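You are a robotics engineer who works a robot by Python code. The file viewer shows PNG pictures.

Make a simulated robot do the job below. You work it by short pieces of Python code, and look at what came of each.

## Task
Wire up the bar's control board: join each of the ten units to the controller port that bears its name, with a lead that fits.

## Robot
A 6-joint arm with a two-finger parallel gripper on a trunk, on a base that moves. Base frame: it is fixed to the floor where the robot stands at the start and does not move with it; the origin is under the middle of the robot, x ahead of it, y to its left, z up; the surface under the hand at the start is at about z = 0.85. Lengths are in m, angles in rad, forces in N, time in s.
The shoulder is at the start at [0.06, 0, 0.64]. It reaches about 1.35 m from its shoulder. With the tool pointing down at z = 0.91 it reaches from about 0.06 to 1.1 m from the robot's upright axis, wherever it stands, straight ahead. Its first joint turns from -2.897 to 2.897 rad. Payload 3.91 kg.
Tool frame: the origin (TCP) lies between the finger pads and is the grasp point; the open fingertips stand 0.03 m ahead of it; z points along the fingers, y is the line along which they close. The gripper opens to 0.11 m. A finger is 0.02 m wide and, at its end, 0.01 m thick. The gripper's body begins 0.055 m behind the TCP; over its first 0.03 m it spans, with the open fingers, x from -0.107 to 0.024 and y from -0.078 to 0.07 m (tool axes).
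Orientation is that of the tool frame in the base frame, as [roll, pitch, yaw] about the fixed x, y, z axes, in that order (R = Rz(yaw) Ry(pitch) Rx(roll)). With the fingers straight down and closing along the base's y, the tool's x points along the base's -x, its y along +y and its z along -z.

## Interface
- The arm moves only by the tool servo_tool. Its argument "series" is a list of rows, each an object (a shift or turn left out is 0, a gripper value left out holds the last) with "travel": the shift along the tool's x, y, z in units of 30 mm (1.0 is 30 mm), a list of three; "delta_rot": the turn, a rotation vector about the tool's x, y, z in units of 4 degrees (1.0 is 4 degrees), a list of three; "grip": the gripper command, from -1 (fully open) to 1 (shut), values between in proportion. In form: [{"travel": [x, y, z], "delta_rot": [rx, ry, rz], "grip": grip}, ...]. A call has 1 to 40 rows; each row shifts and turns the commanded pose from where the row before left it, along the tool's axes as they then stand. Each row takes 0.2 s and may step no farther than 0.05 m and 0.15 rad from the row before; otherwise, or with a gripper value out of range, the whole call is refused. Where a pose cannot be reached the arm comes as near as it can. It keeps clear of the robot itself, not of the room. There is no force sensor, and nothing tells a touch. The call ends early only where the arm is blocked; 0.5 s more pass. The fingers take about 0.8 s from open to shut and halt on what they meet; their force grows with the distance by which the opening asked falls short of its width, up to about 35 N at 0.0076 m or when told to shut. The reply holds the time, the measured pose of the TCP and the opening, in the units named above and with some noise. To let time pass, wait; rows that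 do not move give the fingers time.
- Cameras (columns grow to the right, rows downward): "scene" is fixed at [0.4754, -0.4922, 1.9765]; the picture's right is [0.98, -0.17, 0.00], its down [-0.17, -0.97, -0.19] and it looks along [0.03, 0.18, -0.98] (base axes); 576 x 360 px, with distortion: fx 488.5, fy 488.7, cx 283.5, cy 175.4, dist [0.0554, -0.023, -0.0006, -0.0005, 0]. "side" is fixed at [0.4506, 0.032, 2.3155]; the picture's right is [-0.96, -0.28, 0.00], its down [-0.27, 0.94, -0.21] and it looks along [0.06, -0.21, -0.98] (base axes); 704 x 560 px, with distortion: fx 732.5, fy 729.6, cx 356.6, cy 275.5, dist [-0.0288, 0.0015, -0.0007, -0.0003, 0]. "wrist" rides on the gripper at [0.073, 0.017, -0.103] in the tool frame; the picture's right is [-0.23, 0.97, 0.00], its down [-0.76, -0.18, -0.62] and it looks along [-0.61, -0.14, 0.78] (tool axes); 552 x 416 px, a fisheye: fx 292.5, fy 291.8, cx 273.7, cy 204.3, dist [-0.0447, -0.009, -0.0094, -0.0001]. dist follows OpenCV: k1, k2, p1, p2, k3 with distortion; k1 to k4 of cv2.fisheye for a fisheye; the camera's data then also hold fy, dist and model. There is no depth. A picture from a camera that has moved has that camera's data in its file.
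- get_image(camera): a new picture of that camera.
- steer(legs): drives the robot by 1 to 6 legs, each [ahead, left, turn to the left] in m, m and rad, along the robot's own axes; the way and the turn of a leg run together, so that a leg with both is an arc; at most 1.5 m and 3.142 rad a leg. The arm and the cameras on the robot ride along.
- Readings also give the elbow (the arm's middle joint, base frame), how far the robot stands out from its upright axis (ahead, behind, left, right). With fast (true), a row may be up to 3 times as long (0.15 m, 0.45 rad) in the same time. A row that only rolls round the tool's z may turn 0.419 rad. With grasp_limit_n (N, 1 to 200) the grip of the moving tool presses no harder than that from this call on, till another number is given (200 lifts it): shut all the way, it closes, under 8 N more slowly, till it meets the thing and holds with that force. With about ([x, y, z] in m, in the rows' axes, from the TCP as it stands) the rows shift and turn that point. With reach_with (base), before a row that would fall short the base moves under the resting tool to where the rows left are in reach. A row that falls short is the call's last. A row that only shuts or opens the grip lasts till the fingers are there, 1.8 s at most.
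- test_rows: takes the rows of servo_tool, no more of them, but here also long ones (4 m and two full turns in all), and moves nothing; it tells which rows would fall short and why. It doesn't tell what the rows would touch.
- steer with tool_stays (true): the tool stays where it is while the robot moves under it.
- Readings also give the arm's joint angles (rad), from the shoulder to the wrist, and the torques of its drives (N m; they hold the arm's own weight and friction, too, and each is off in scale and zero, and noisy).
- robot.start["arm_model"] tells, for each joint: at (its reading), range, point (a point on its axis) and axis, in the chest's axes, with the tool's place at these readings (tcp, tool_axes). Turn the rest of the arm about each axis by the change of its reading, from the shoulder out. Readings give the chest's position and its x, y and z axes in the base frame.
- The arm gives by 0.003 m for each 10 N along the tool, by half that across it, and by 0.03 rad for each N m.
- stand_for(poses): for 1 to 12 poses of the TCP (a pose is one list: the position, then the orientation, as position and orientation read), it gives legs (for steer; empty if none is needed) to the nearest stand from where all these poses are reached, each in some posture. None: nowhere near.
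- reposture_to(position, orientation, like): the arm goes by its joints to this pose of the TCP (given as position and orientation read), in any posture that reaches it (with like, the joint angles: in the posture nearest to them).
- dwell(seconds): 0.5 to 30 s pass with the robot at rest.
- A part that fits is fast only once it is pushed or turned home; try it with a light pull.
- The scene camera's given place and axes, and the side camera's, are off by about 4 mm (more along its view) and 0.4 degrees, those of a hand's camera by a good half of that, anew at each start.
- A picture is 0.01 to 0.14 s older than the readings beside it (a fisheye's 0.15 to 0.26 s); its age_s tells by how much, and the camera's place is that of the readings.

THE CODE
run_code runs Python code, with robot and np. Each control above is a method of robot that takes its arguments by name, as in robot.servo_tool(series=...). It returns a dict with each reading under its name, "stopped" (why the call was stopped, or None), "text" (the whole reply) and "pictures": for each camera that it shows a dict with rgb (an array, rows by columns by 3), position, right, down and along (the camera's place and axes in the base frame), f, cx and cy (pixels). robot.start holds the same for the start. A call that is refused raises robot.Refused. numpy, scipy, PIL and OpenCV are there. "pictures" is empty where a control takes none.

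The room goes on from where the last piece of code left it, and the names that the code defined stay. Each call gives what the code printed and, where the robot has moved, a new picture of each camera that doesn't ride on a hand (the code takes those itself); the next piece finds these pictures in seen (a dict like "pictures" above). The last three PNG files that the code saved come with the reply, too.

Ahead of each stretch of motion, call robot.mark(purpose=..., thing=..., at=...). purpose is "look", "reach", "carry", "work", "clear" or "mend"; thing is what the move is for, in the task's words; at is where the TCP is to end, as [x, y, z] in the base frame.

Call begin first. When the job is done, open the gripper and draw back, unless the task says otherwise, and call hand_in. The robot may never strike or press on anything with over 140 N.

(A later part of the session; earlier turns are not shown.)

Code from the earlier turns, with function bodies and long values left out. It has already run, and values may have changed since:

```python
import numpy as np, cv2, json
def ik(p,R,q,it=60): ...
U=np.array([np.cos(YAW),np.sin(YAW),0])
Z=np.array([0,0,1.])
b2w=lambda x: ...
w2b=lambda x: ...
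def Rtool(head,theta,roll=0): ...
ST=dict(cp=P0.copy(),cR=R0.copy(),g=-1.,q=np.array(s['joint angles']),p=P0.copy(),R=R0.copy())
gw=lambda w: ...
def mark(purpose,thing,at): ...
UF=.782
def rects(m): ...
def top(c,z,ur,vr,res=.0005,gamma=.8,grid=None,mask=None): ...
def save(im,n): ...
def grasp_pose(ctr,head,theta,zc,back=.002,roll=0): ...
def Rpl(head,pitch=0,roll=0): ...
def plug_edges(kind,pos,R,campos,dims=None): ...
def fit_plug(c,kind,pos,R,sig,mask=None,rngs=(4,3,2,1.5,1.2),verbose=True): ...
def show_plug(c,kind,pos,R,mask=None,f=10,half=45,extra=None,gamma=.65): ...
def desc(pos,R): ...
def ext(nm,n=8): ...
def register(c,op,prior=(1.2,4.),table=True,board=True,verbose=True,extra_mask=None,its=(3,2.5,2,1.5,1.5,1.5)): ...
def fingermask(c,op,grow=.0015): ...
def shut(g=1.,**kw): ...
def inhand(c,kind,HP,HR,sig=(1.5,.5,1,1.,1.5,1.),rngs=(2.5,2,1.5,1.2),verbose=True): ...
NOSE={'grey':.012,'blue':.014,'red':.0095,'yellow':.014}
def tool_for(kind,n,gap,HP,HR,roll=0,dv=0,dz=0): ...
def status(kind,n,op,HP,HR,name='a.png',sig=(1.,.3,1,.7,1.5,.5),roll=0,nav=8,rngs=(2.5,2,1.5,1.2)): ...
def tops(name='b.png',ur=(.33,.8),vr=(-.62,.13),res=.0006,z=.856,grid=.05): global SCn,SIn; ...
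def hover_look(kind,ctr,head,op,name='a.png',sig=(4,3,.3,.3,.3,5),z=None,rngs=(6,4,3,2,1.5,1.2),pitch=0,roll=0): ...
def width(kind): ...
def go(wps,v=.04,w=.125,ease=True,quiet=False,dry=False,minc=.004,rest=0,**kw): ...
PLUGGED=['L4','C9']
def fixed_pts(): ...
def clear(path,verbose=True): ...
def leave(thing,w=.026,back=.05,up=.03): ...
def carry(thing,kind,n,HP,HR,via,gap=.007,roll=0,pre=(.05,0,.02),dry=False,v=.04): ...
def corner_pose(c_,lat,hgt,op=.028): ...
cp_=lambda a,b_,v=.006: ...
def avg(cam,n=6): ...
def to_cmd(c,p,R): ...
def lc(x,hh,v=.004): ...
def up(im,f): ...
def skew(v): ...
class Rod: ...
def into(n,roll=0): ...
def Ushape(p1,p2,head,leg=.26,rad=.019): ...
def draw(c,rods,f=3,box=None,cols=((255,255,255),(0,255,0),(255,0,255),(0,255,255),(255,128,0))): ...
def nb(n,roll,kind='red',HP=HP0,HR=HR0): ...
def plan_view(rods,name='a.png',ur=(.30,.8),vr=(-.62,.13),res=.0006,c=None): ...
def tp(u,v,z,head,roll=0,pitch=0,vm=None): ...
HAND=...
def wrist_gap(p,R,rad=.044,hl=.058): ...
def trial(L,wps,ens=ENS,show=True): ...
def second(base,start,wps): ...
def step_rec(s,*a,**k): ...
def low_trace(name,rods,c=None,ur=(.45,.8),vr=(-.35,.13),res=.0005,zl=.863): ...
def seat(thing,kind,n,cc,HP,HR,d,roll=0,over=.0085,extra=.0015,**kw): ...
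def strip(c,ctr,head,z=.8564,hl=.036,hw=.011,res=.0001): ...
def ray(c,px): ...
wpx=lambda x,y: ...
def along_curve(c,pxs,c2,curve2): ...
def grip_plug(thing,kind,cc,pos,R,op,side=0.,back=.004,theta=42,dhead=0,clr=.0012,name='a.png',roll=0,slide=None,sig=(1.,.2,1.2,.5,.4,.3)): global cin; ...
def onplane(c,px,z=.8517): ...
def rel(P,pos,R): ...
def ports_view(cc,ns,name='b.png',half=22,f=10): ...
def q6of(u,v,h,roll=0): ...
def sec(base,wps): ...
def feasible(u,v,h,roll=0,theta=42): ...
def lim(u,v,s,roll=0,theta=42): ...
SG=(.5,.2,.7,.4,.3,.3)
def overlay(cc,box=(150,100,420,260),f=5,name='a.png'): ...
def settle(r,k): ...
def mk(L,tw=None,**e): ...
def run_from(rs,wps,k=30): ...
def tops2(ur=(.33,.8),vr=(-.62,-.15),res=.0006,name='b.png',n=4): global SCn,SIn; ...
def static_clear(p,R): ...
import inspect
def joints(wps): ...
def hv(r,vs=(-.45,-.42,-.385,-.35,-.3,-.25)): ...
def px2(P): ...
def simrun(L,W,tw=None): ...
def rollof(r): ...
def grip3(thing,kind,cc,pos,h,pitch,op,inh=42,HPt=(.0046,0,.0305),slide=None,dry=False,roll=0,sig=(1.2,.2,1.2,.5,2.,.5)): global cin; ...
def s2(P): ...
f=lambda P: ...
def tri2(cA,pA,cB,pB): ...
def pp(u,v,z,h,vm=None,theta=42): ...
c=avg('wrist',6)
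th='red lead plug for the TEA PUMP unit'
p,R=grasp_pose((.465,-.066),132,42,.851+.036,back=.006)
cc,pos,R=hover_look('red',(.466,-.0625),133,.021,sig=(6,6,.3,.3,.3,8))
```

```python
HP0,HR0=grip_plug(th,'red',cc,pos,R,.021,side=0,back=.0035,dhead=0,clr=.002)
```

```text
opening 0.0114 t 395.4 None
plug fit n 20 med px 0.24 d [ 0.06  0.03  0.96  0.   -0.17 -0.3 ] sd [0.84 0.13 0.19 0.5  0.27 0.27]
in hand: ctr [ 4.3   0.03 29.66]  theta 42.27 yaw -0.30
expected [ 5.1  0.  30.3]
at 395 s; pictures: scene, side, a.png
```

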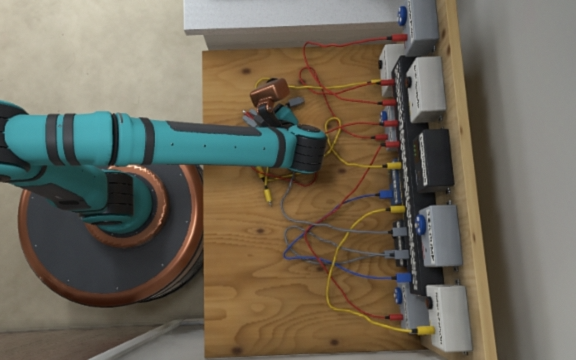

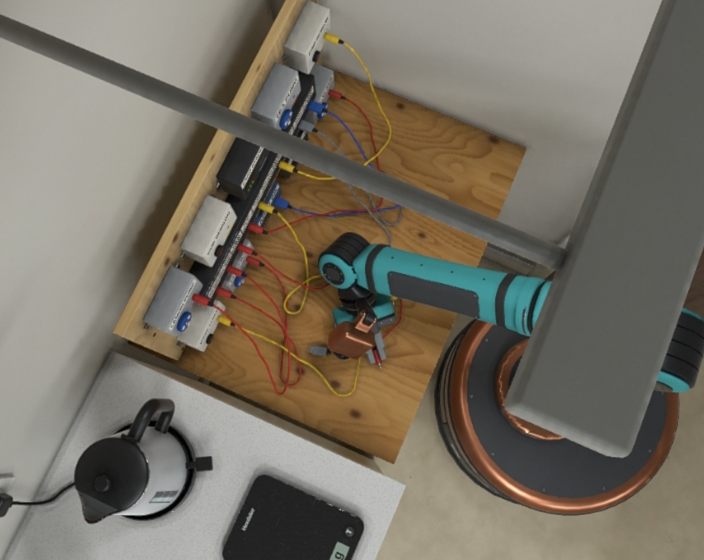

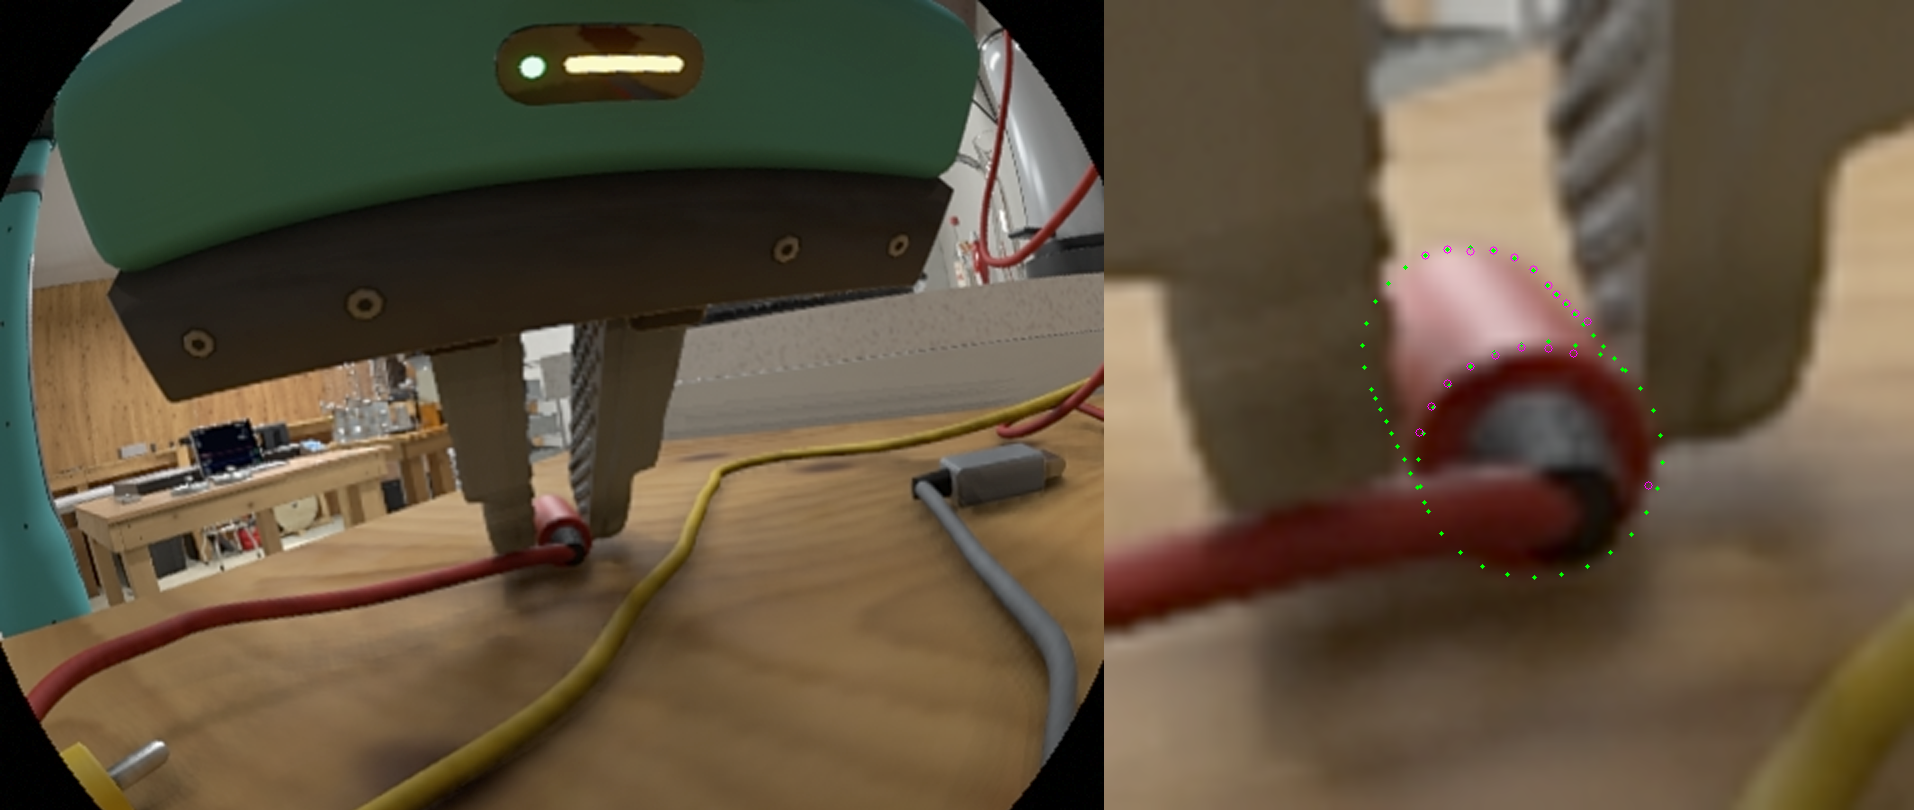

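```python
via=[tp(.468,-.08,.90,122,vm=.025),tp(.48,-.16,.99,75),tp(.54,-.27,1.06,25),tp(.63,-.36,1.125,3)]
print(nb('U4',0,'red',HP0,HR0))
carry(th,'red','U4',HP0,HR0,via,gap=.006,roll=0,v=.035,pre=(.045,.003,.012))
cc,HP,HR,d=status('red','U4',width('red'),HP0,HR0,sig=SG)
tops('b.png',(.38,.83),(-.45,.10),.0006)
```

```text
({}, 117, 19)
rows 29 max dq 0.12 min|q6| 0.80 bad 0 q end [ 0.48 -0.05  0.    1.62  0.36  0.8  -0.5 ]
clear wall 0.116 table 0.034 face 0.035 counter 0.154 plugs/knobs 0.087
t 401.5 tcp(b) [ 0.7327 -0.397   1.141 ] err mm [-0.7  1.  -0.7] rot mrad [-1.7 -7.9  4.1] open 0.0114
reg edges 292 med 0.083  dp [-0.72  0.53 -2.32] dr [-0.4 -7.6 -0.4] sd [0.15 0.15 0.2  0.32 1.16 0.57]
plug fit n 25 med px 0.26 d [ 0.24  0.11 -0.16 -0.    0.23  0.4 ] sd [0.46 0.09 0.13 0.4  0.22 0.25]
in hand: ctr [ 4.25  0.14 29.94]  theta 42.04 yaw 0.10
tip - port mm [-6.61  0.44 -1.91] | uvz [ 0.7519 -0.3965  1.1164] head 0.7 pitch 0.7 roll -0.1
cam-implied - cmd [-1.21  1.2  -2.32] [ -1.7 -15.4   4.8] cam in measured tool [ 0.0752  0.017  -0.1018]
at 401 s; pictures: scene, side, a.png, b.png
```

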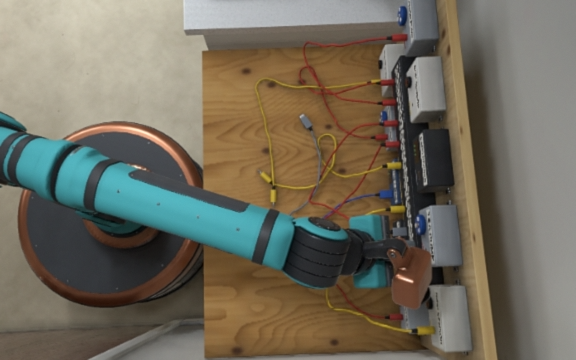

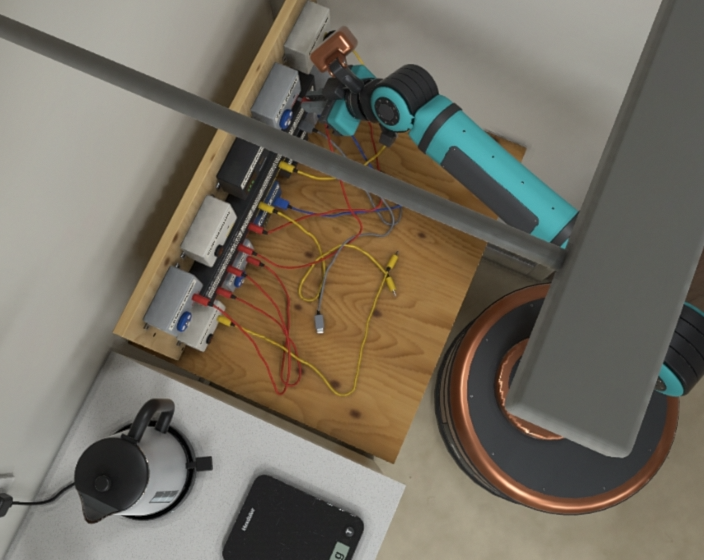

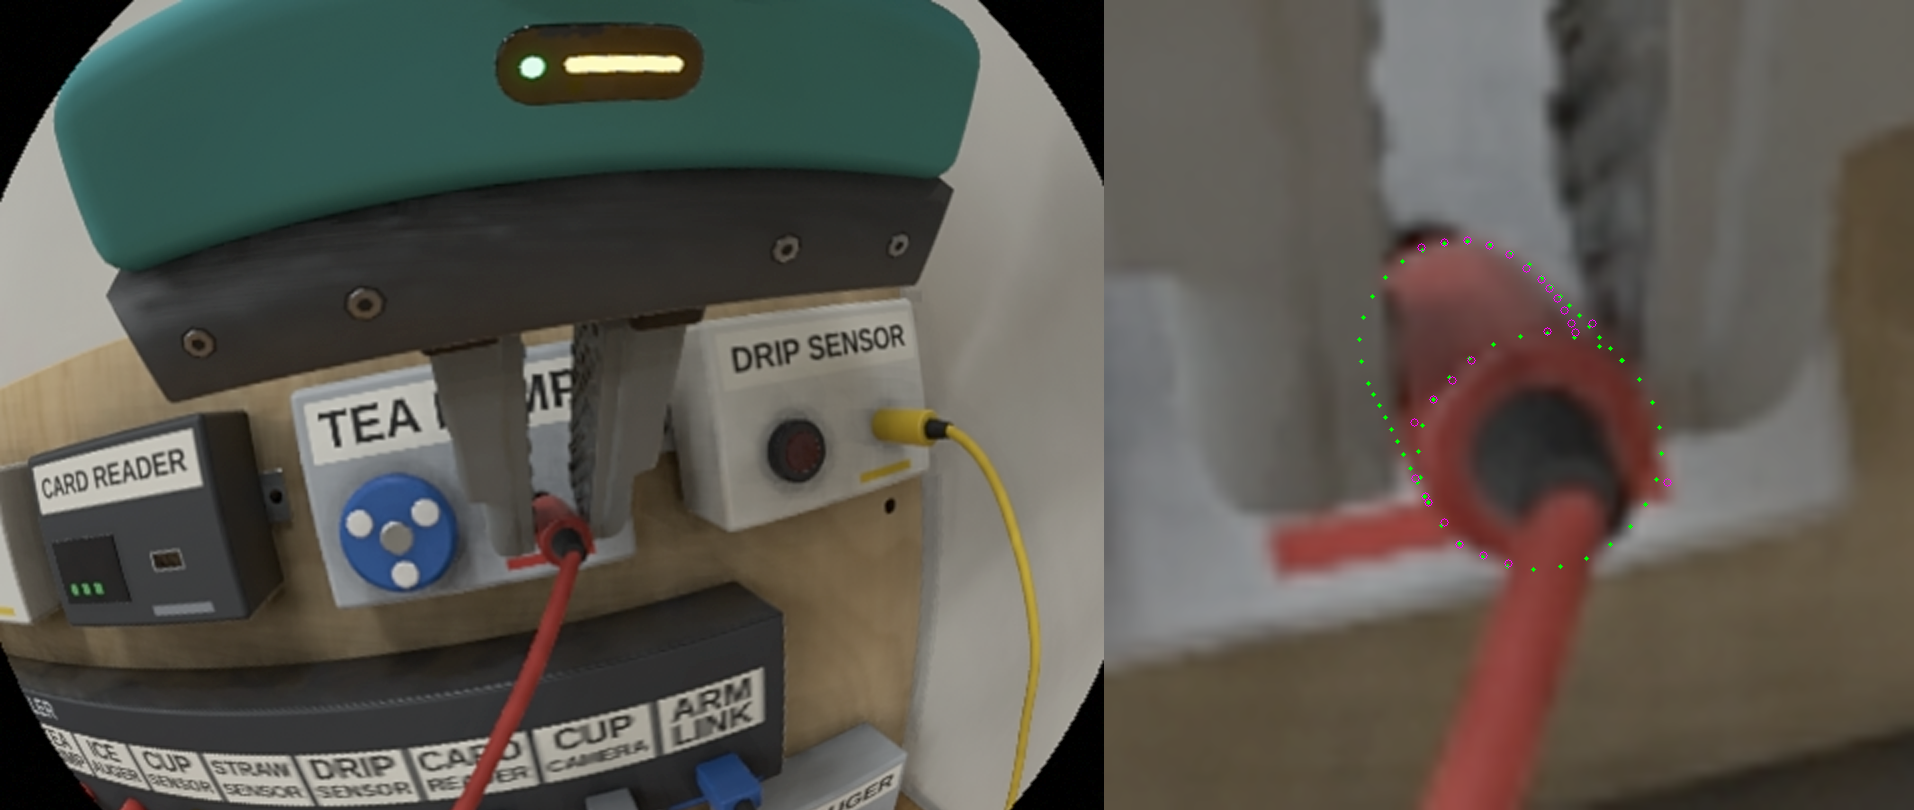

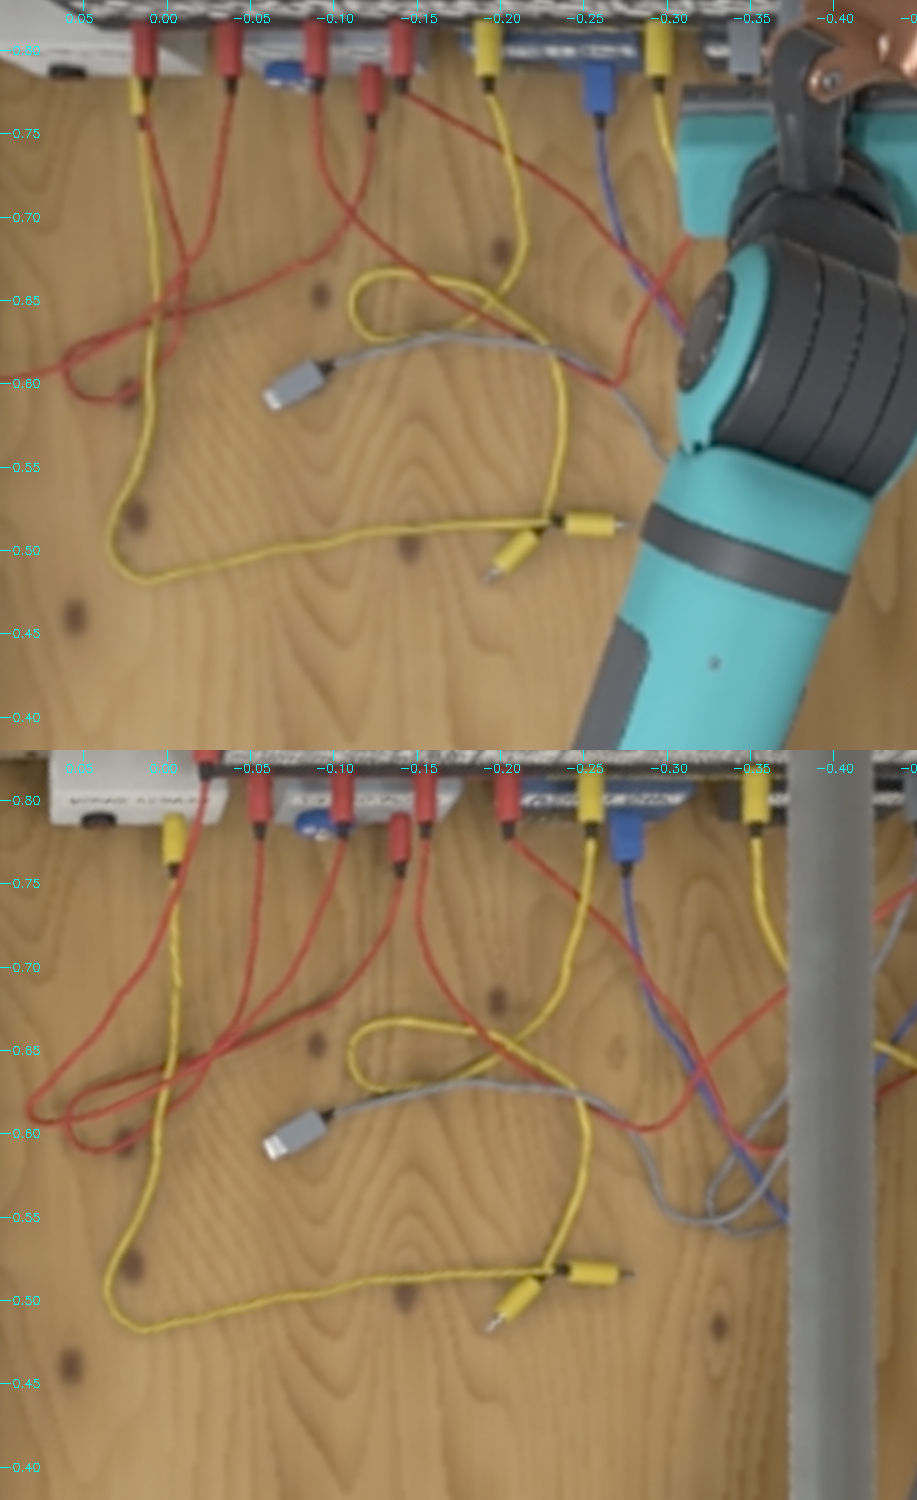

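```python
ok=seat(th,'red','U4',cc,HP,HR,d,roll=0,over=.009,gap=.0035); print(ok)
tops('b.png',(.42,.78),(-.36,.08),.0005)
```

```text
reg edges 254 med 0.065  dp [-1.32 -0.43 -3.19] dr [  1.8 -12.1  -2.5] sd [0.12 0.13 0.14 0.28 0.91 0.57]
plug fit n 24 med px 0.21 d [ 0.05 -0.01 -0.04 -0.    0.73 -0.2 ] sd [0.38 0.09 0.12 0.4  0.3  0.24]
in hand: ctr [ 4.25  0.13 30.01]  theta 41.32 yaw -0.10
tip - port mm [10.26  0.36 -0.15] | uvz [ 0.7688 -0.3962  1.1191] head -0.1 pitch -1.7 roll -0.1
cam-implied - cmd [-9.09  1.67 -1.17] [-4.2  1.3  5.9] cam in measured tool [ 0.0771  0.0177 -0.1028]
body front to face mm -0.8  lag mm 7.9 force [19.9  1.5  3.3]
light pull: hand came back -0.1 mm force [-5.4  2.5 -2.8]
True
at 405 s; pictures: scene, side, a.png, b.png
```

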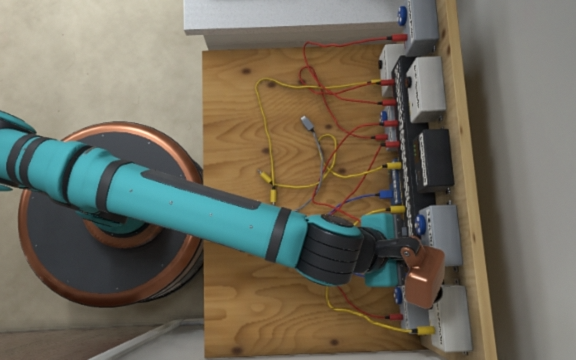

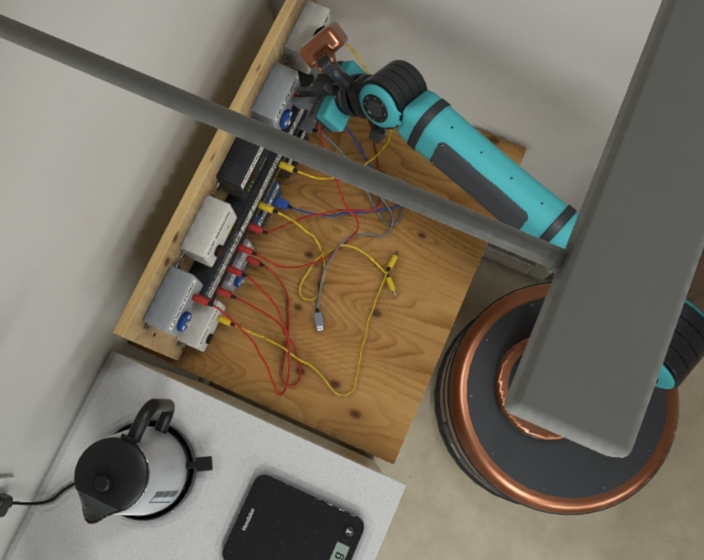

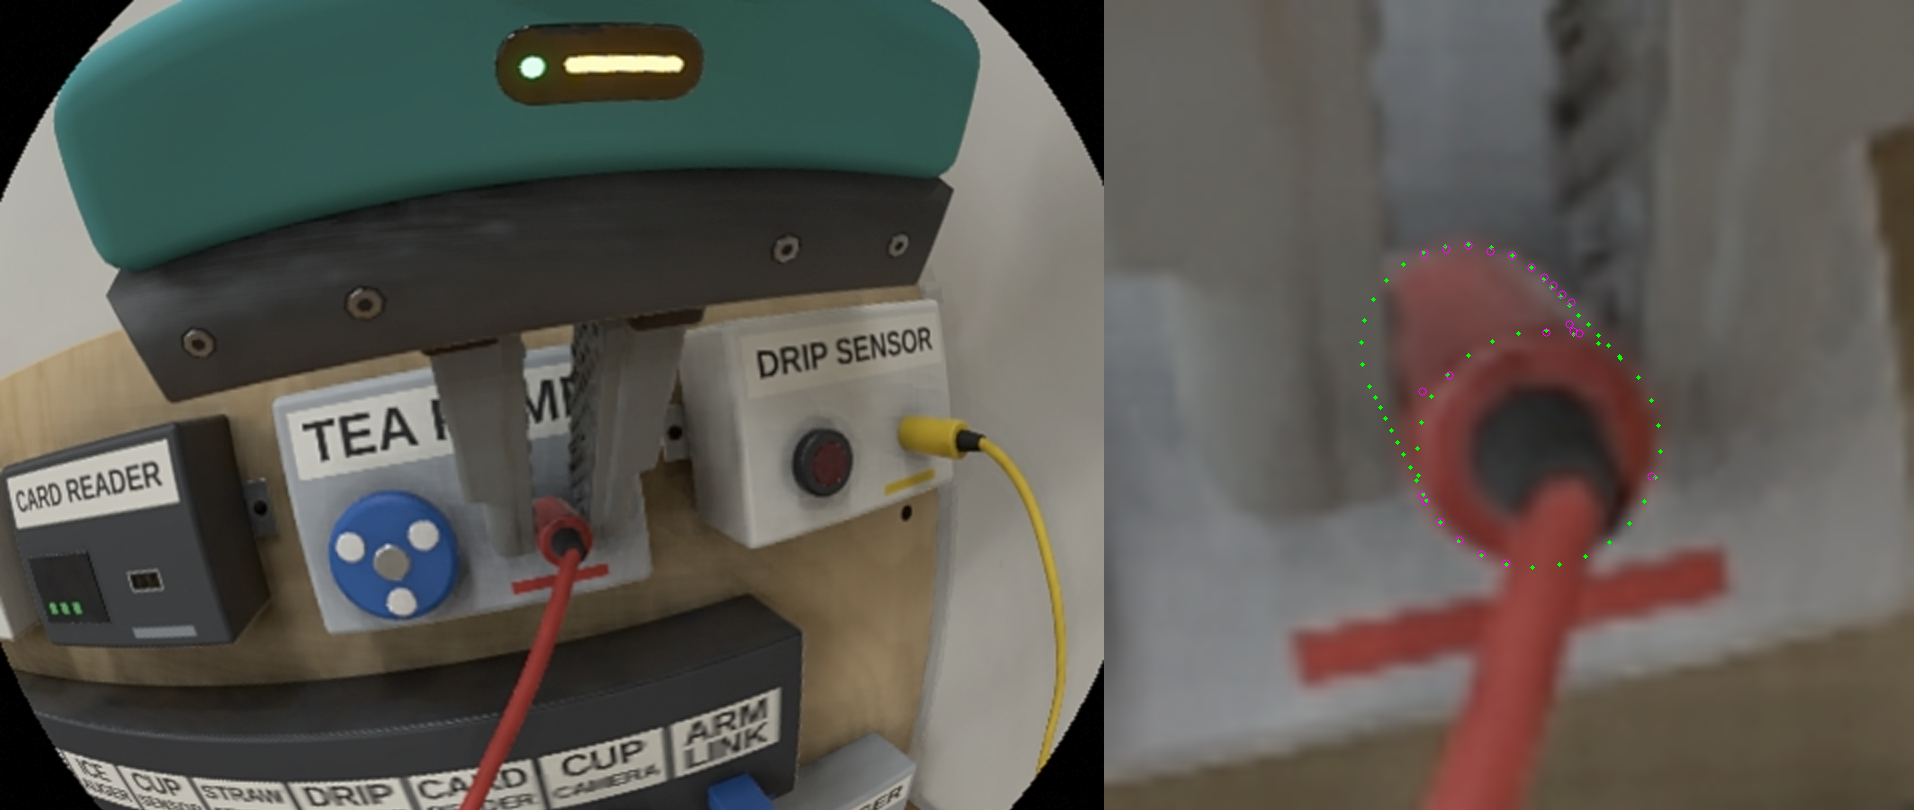

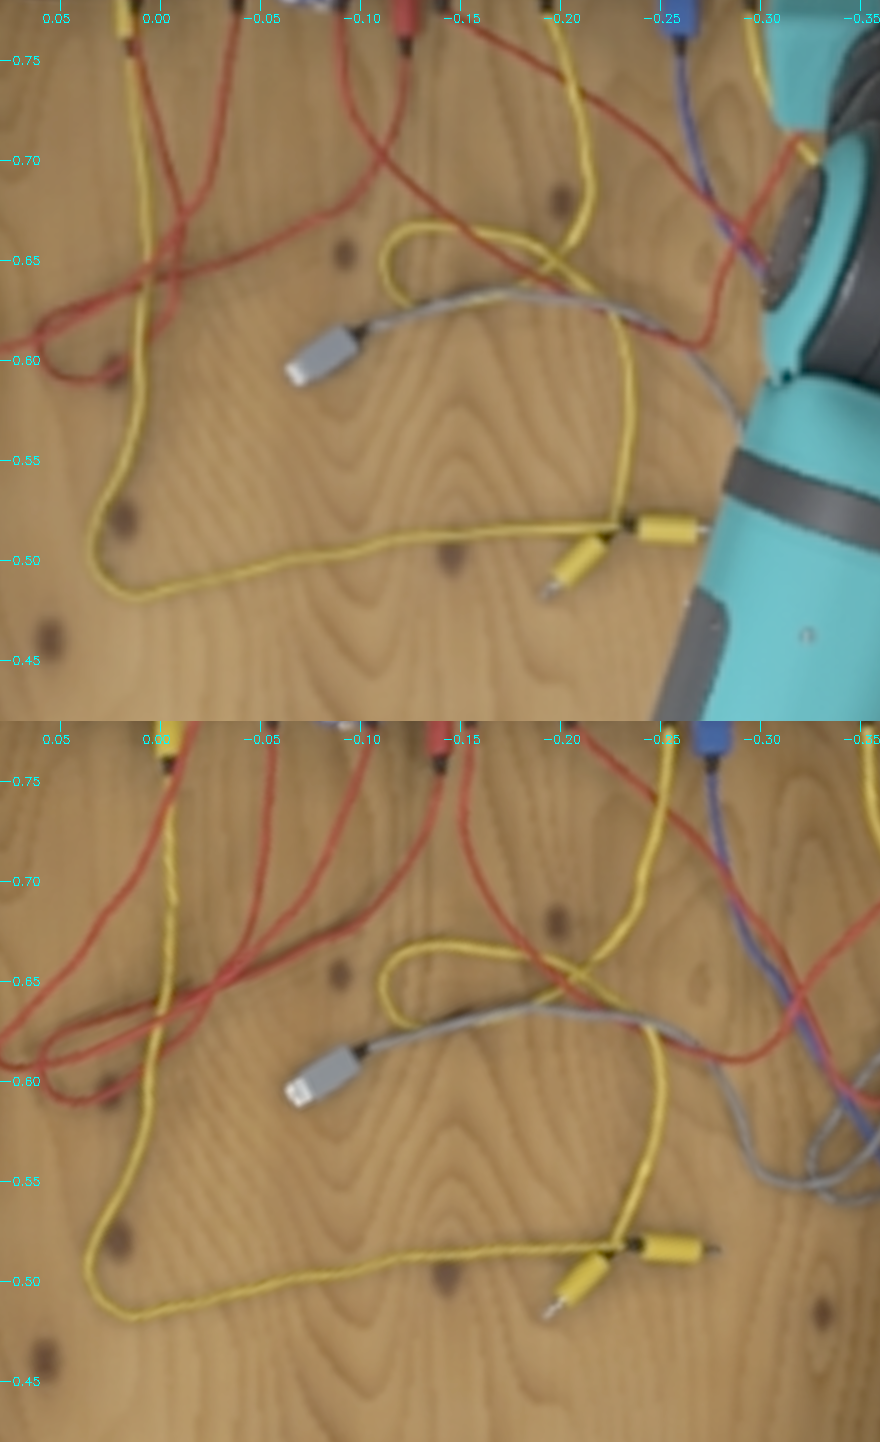

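```python
PLUGGED.append('U4')
def sc_(p,R):
    Q=w2b(p+HAND[:,:3]@R.T); r=HAND[:,3]; F=fixed_pts(); fx=np.linalg.norm(Q[:,None]-F[None,:,:3],axis=2)-r[:,None]-F[None,:,3]; j=np.unravel_index(fx.argmin(),fx.shape)
    return 'face %.3f fixed %.3f at'%((UF-Q[:,0]-r).min(),fx.min()),F[j[1],:3].round(3),Q[j[0]].round(3)
for t_ in (42,50,57):
    p,R=grasp_pose((.603,-.083),122,t_,.853,back=.003); print(t_,sc_(p,R),feasible(.603,-.083,122,0,t_))
PLUGGED.append('U3')
for ro in (-40,-45,-50,-55,-60):
    p,R=tool_for('yellow','C6',-NOSE['yellow'],HP0,HR0,ro); q,e=ik(p,R,ST['q']); Q=w2b(p+HAND[:,:3]@R.T); r=HAND[:,3]
    Ls=np.array([.745,-.264,1.1186])+np.linspace(0,1,30)[:,None]*np.array([-.125,-.006,-.23])
    print(ro,sc_(p,R),q.round(2),'lead gap %.3f'%(np.linalg.norm(Q[:,None]-Ls[None],axis=2)-r[:,None]).min(),'lowest z %.3f'%(Q[:,2]-r).min())
PLUGGED.remove('U3')
S2=ext('side',12); S3=ext('scene',12)
save(np.hstack([top(c_,.856,(.56,.66),(-.14,-.04),.00012,.7,grid=.02) for c_ in (S3,S2)]),'b.png')
```

```text
42 ('face 0.021 fixed -0.013 at', array([ 0.747, -0.22 ,  0.995]), array([ 0.694, -0.228,  1.018])) (True, np.float64(1.64))
50 ('face 0.034 fixed 0.009 at', array([ 0.747, -0.22 ,  0.995]), array([ 0.681, -0.207,  1.039])) (True, np.float64(1.56))
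57 ('face 0.047 fixed 0.028 at', array([ 0.747, -0.175,  0.995]), array([ 0.668, -0.187,  1.056])) (True, np.float64(1.49))
-40 ('face 0.020 fixed 0.012 at', array([ 0.76 , -0.265,  1.119]), array([ 0.75 , -0.236,  1.126])) [ 0.05 -0.06  0.    1.92 -1.03  0.61  0.44] lead gap 0.009 lowest z 0.992
-45 ('face 0.020 fixed 0.023 at', array([ 0.76 , -0.265,  1.119]), array([ 0.75 , -0.224,  1.123])) [ 0.03 -0.05  0.    1.94 -1.15  0.64  0.49] lead gap 0.015 lowest z 0.986
-50 ('face 0.020 fixed 0.021 at', array([ 0.747, -0.175,  0.995]), array([ 0.721, -0.169,  1.003])) [ 0.02 -0.04  0.    1.95 -1.26  0.68  0.53] lead gap 0.018 lowest z 0.979
-55 ('face 0.020 fixed 0.020 at', array([ 0.747, -0.175,  0.995]), array([ 0.721, -0.168,  0.995])) [ 0.   -0.04  0.    1.96 -1.36  0.72  0.56] lead gap 0.020 lowest z 0.973
-60 ('face 0.020 fixed 0.019 at', array([ 0.747, -0.175,  0.995]), array([ 0.721, -0.176,  0.998])) [-0.01 -0.03  0.    1.98 -1.45  0.76  0.59] lead gap 0.023 lowest z 0.967
at 405 s; pictures: scene, side, b.png
```

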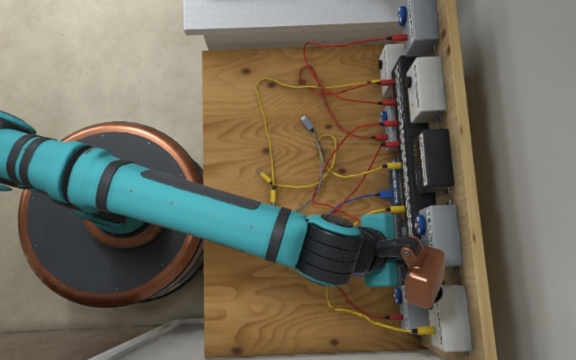

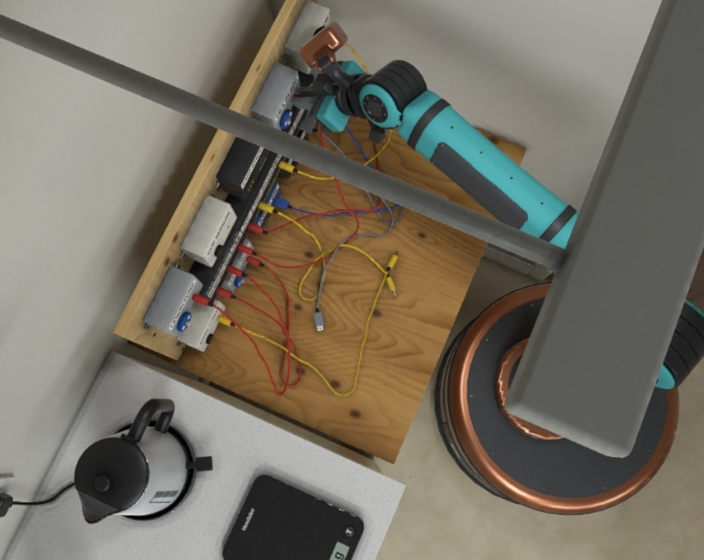

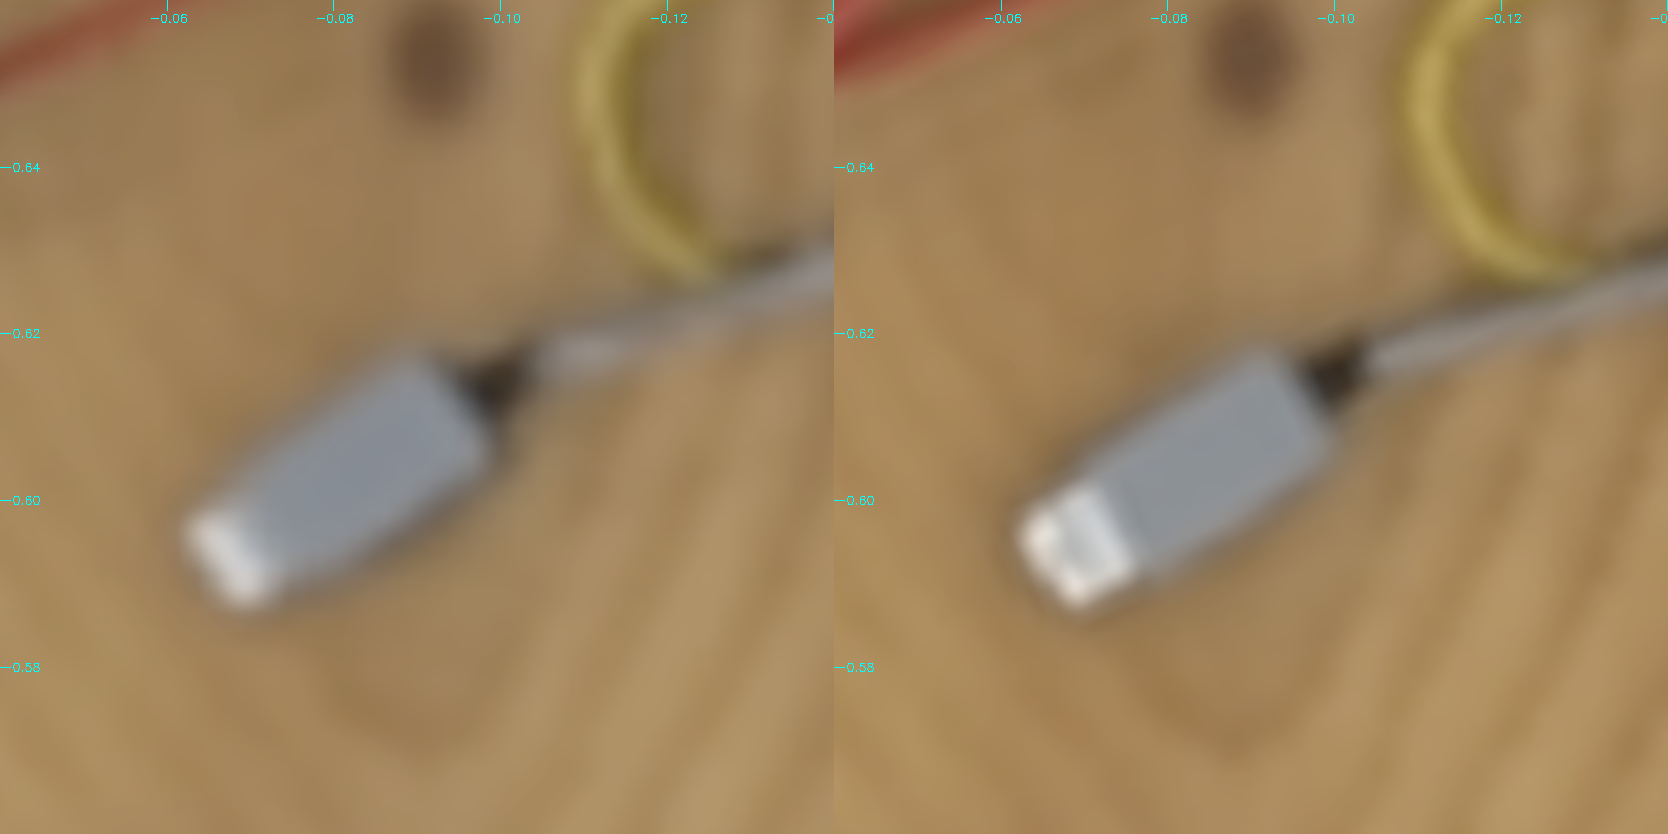

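```python
leave(th,.024)
th='grey lead plug for the CARD READER unit'
p,R=grasp_pose((.603,-.083),122,57,.853+.034,back=.006)
wv=[(b2w([.60,-.28,1.17]),Rtool(30,46),None),(b2w([.585,-.125,1.08]),Rtool(95,56),None),(p+Z*.05-U*.006,Rtool(118,57),None),(p,R,None,.025)]
mark('reach',th,p-Z*.034); go(wv,rest=2)
cc,pos,R=hover_look('grey',(.603,-.083),122,.024,sig=(4,4,2,3,6,6),z=.8565,pitch=-6)
```

```text
opening 0.0234 t 405.6 None
rows 23 max dq 0.12 min|q6| 0.89 bad 0 q end [ 0.11  0.07  0.    1.84  0.49  1.55 -2.19]
clear wall 0.118 table 0.101 face 0.045 counter 0.162 plugs/knobs 0.041
t 411.5 tcp(b) [ 0.6107 -0.0937  0.9152] err mm [ 0.3  1.2 -2.4] rot mrad [-3.9 -3.  -4.1] open 0.0234
reg wood 11592 ncc 0.37  dp [ 0.65 -0.87  0.02] dr [ 3.1  2.7 -2.1] sd [0.3  0.23 0.17 0.81 0.8  0.97]
cam-implied - cmd [ 1.18  0.49 -2.31] [ 0.1 -1.2 -4.1] cam in measured tool [ 0.0742  0.0165 -0.1033]
plug fit n 54 med px 0.25 d [-2.18  0.08  0.04 -0.23 -8.66  1.34] sd [0.89 0.09 0.55 0.67 0.43 0.37]
uvz [ 0.6041 -0.0849  0.8568] head 123.4 pitch 2.7 roll -0.2
at 412 s; pictures: scene, side, a.png
```

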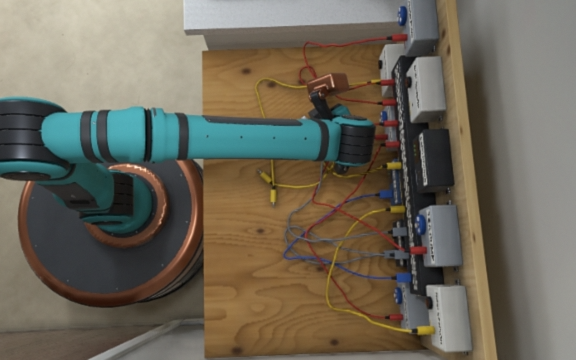

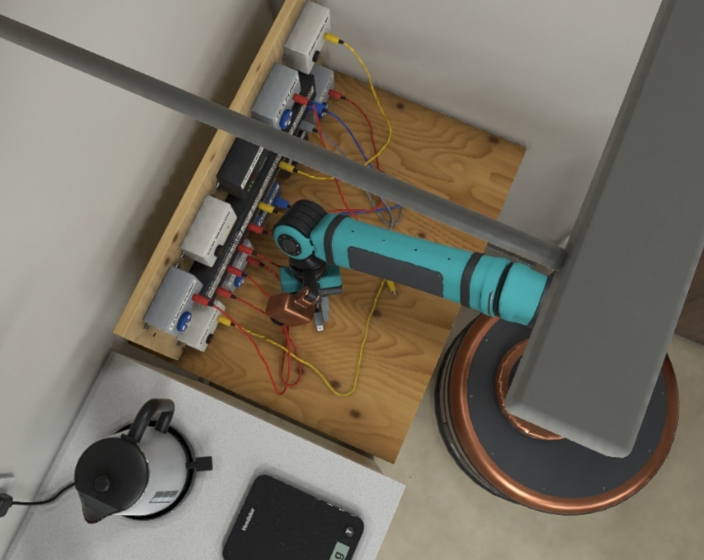

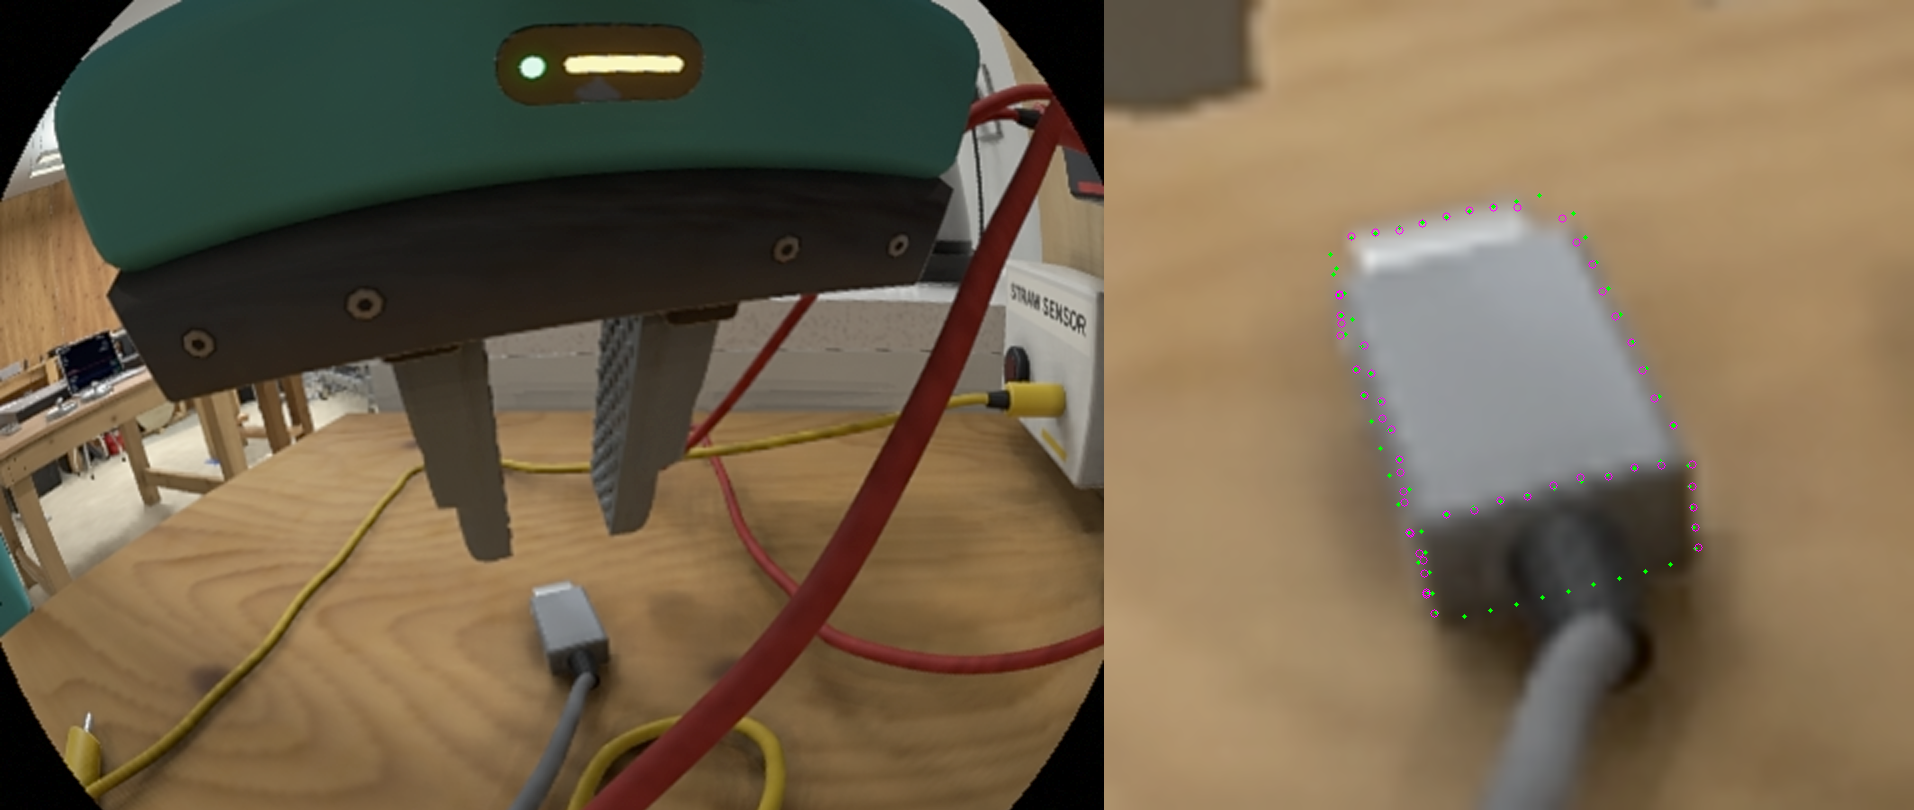

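```python
mk_=fingermask(cc,.024,.0005)==0
for p0,z0 in ((0,.8547),(-3,.8555)):
    pos,R=fit_plug(cc,'grey',b2w([.6026,-.0827,z0]),Rpl(122.5,p0,0),(2,2,.6,1,2,2.5),mk_,(2,1.5,1.2,1.0)); print(desc(pos,R))
    if p0==0: keep=(pos,R)
pos,R=keep
save(show_plug(cc,'grey',pos,R,mk_,f=9,half=45),'a.png')
```

```text
plug fit n 55 med px 0.25 d [-0.44 -0.26  0.36 -0.12 -3.35  1.04] sd [0.58 0.08 0.44 0.57 0.39 0.36]
uvz [ 0.6031 -0.0829  0.8551] head 123.5 pitch 3.4 roll -0.2
plug fit n 40 med px 0.23 d [ 1.09 -0.14 -0.32 -0.39 -0.62  0.8 ] sd [0.75 0.08 0.42 0.62 1.4  0.32]
uvz [ 0.6021 -0.0817  0.8551] head 123.3 pitch -2.4 roll -0.4
at 412 s; pictures: a.png
```

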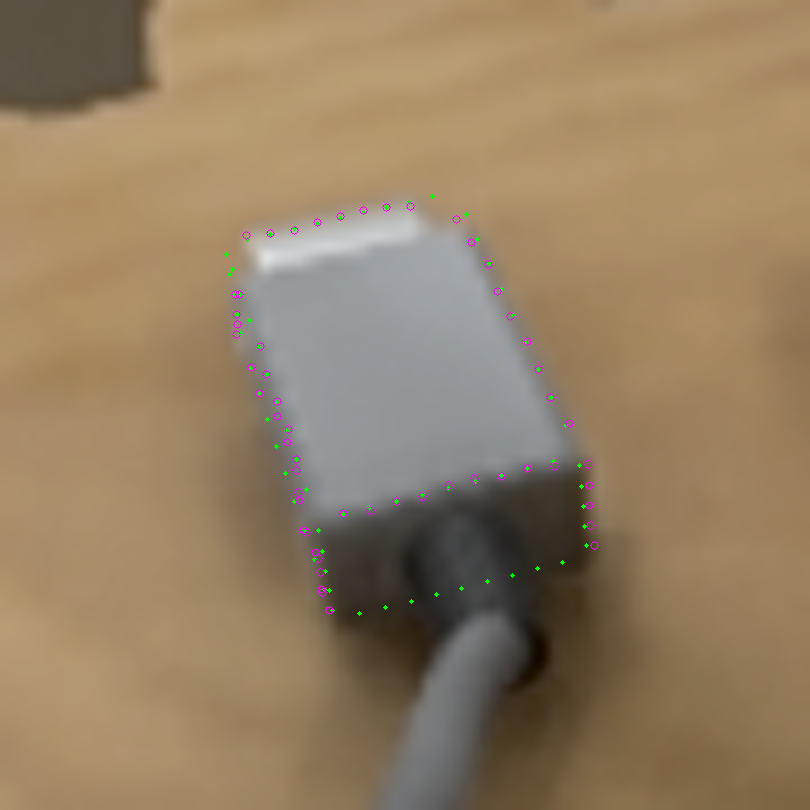

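```python
pos=b2w([.6025,-.0822,.8555]); Rp=Rpl(123.3,-3,0)
pg,Rg=grasp_pose(w2b(pos)[:2],123.3,55,.8516,back=.0058); HPe=(pos-pg)@Rg; HRe=Rg.T@Rp; print(HPe*1e3,sc_(pg,Rg))
p,R=tool_for('grey','U3',-NOSE['grey'],HPe,HRe,0); Q=w2b(p+HAND[:,:3]@R.T); r=HAND[:,3]; k=Q[:,0]+r>.775
print(np.c_[Q[k],r[k]].round(3)); print('front corner',w2b(p+R@[-.01,0,.03]))
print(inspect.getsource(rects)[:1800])
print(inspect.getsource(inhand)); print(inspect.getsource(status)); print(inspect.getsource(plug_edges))
```

```text
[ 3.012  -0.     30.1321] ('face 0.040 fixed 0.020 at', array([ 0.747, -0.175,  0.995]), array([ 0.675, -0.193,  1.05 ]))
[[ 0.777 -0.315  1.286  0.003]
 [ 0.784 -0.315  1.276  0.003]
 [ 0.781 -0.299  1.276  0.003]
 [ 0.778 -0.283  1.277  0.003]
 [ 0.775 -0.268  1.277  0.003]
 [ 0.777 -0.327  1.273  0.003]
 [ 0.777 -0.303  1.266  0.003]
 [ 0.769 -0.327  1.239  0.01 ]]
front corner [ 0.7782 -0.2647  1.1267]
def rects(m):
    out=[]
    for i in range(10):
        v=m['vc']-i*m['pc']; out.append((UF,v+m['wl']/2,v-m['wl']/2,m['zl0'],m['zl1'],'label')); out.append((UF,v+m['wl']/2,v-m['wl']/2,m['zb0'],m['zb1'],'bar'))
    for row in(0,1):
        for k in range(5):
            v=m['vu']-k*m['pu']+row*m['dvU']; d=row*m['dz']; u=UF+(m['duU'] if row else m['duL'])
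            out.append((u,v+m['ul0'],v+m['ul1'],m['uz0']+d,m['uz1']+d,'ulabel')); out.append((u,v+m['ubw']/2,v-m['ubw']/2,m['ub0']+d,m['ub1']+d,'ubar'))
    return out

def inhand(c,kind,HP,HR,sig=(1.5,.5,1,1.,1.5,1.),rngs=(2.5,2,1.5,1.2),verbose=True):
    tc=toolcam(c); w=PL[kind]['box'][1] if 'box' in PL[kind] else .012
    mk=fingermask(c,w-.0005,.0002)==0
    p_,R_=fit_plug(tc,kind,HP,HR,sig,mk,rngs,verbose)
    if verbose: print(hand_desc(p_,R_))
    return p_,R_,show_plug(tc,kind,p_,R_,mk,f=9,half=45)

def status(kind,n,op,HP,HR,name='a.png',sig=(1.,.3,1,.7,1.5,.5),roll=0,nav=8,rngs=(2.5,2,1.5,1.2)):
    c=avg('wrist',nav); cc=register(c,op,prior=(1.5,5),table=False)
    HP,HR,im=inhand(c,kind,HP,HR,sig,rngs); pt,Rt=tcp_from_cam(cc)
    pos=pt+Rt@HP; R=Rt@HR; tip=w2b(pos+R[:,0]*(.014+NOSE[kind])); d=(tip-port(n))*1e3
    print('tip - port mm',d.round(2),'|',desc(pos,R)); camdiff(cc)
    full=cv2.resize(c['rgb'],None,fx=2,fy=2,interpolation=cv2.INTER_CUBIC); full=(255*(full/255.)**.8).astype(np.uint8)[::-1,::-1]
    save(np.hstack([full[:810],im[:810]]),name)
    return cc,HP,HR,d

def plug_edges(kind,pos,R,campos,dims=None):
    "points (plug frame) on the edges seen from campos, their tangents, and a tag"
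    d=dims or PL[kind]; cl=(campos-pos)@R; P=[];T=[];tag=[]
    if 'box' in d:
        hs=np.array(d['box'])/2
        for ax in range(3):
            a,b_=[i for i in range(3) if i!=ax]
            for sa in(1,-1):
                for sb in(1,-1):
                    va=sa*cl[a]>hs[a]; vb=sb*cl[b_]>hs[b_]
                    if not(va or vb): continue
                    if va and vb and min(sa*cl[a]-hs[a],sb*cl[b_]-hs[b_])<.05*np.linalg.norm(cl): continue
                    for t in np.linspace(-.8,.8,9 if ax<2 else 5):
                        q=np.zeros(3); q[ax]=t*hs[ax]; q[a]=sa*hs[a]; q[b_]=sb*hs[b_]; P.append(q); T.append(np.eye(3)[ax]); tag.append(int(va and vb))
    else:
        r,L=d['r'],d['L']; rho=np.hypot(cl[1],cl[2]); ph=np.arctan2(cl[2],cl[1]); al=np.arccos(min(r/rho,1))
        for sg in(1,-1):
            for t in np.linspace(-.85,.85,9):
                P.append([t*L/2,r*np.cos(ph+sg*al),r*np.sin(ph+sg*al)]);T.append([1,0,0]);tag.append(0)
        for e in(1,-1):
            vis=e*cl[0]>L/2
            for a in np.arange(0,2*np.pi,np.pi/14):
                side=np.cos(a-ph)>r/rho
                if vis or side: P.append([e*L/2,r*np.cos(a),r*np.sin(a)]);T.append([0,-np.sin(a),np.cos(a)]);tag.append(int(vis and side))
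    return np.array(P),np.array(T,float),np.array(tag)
at 412 s; pictures: none, as the robot has not moved
```

```python
src=inspect.getsource(clear).replace("(UF-Q[:,0]-r).min()","(np.where(Q[:,2]-r>1.195,UF+.035,UF)-Q[:,0]-r).min()"); exec(src)
pg,Rg=grasp_pose(w2b(pos)[:2],123.3,55,.8516,back=.0062); HPe=(pos-pg)@Rg; HRe=Rg.T@Rp
pc,Rc=to_cmd(cc,pg,Rg); mark('reach',th,pc)
go([(pc+Z*.016,Rc,None,.015),(pc,Rc,None,.011)])
shut()
cin=avg('wrist',8); HP0,HR0,im=inhand(cin,'grey',HPe-HRe[:,2]*.0005,HRe,(1.,.2,1.2,.5,1.,.3),rngs=(2.5,2,1.5,1.2))
full=(255*(up(cin['rgb'],2)/255.)**.8).astype(np.uint8)[::-1,::-1]; save(np.hstack([full[:810],im[:810]]),'a.png')
```

```text
rows 5 max dq 0.02 min|q6| 1.53 bad 0 q end [ 0.11  0.1   0.    1.88  0.51  1.53 -2.25]
clear wall 0.345 table 0.063 face 0.040 counter 0.162 plugs/knobs 0.022
t 412.9 tcp(b) [ 0.6114 -0.0951  0.8819] err mm [ 1.7  0.3 -2.3] rot mrad [-6.6 -9.  -4.7] open 0.0234
opening 0.0158 t 413.4 None
plug fit n 24 med px 0.19 d [-0.53  0.06 -0.99  0.07 -0.57  0.08] sd [0.68 0.12 0.34 0.43 0.71 0.26]
in hand: ctr [ 4.02  0.06 31.21]  theta 52.57 yaw 0.08
at 413 s; pictures: scene, side, a.png
```

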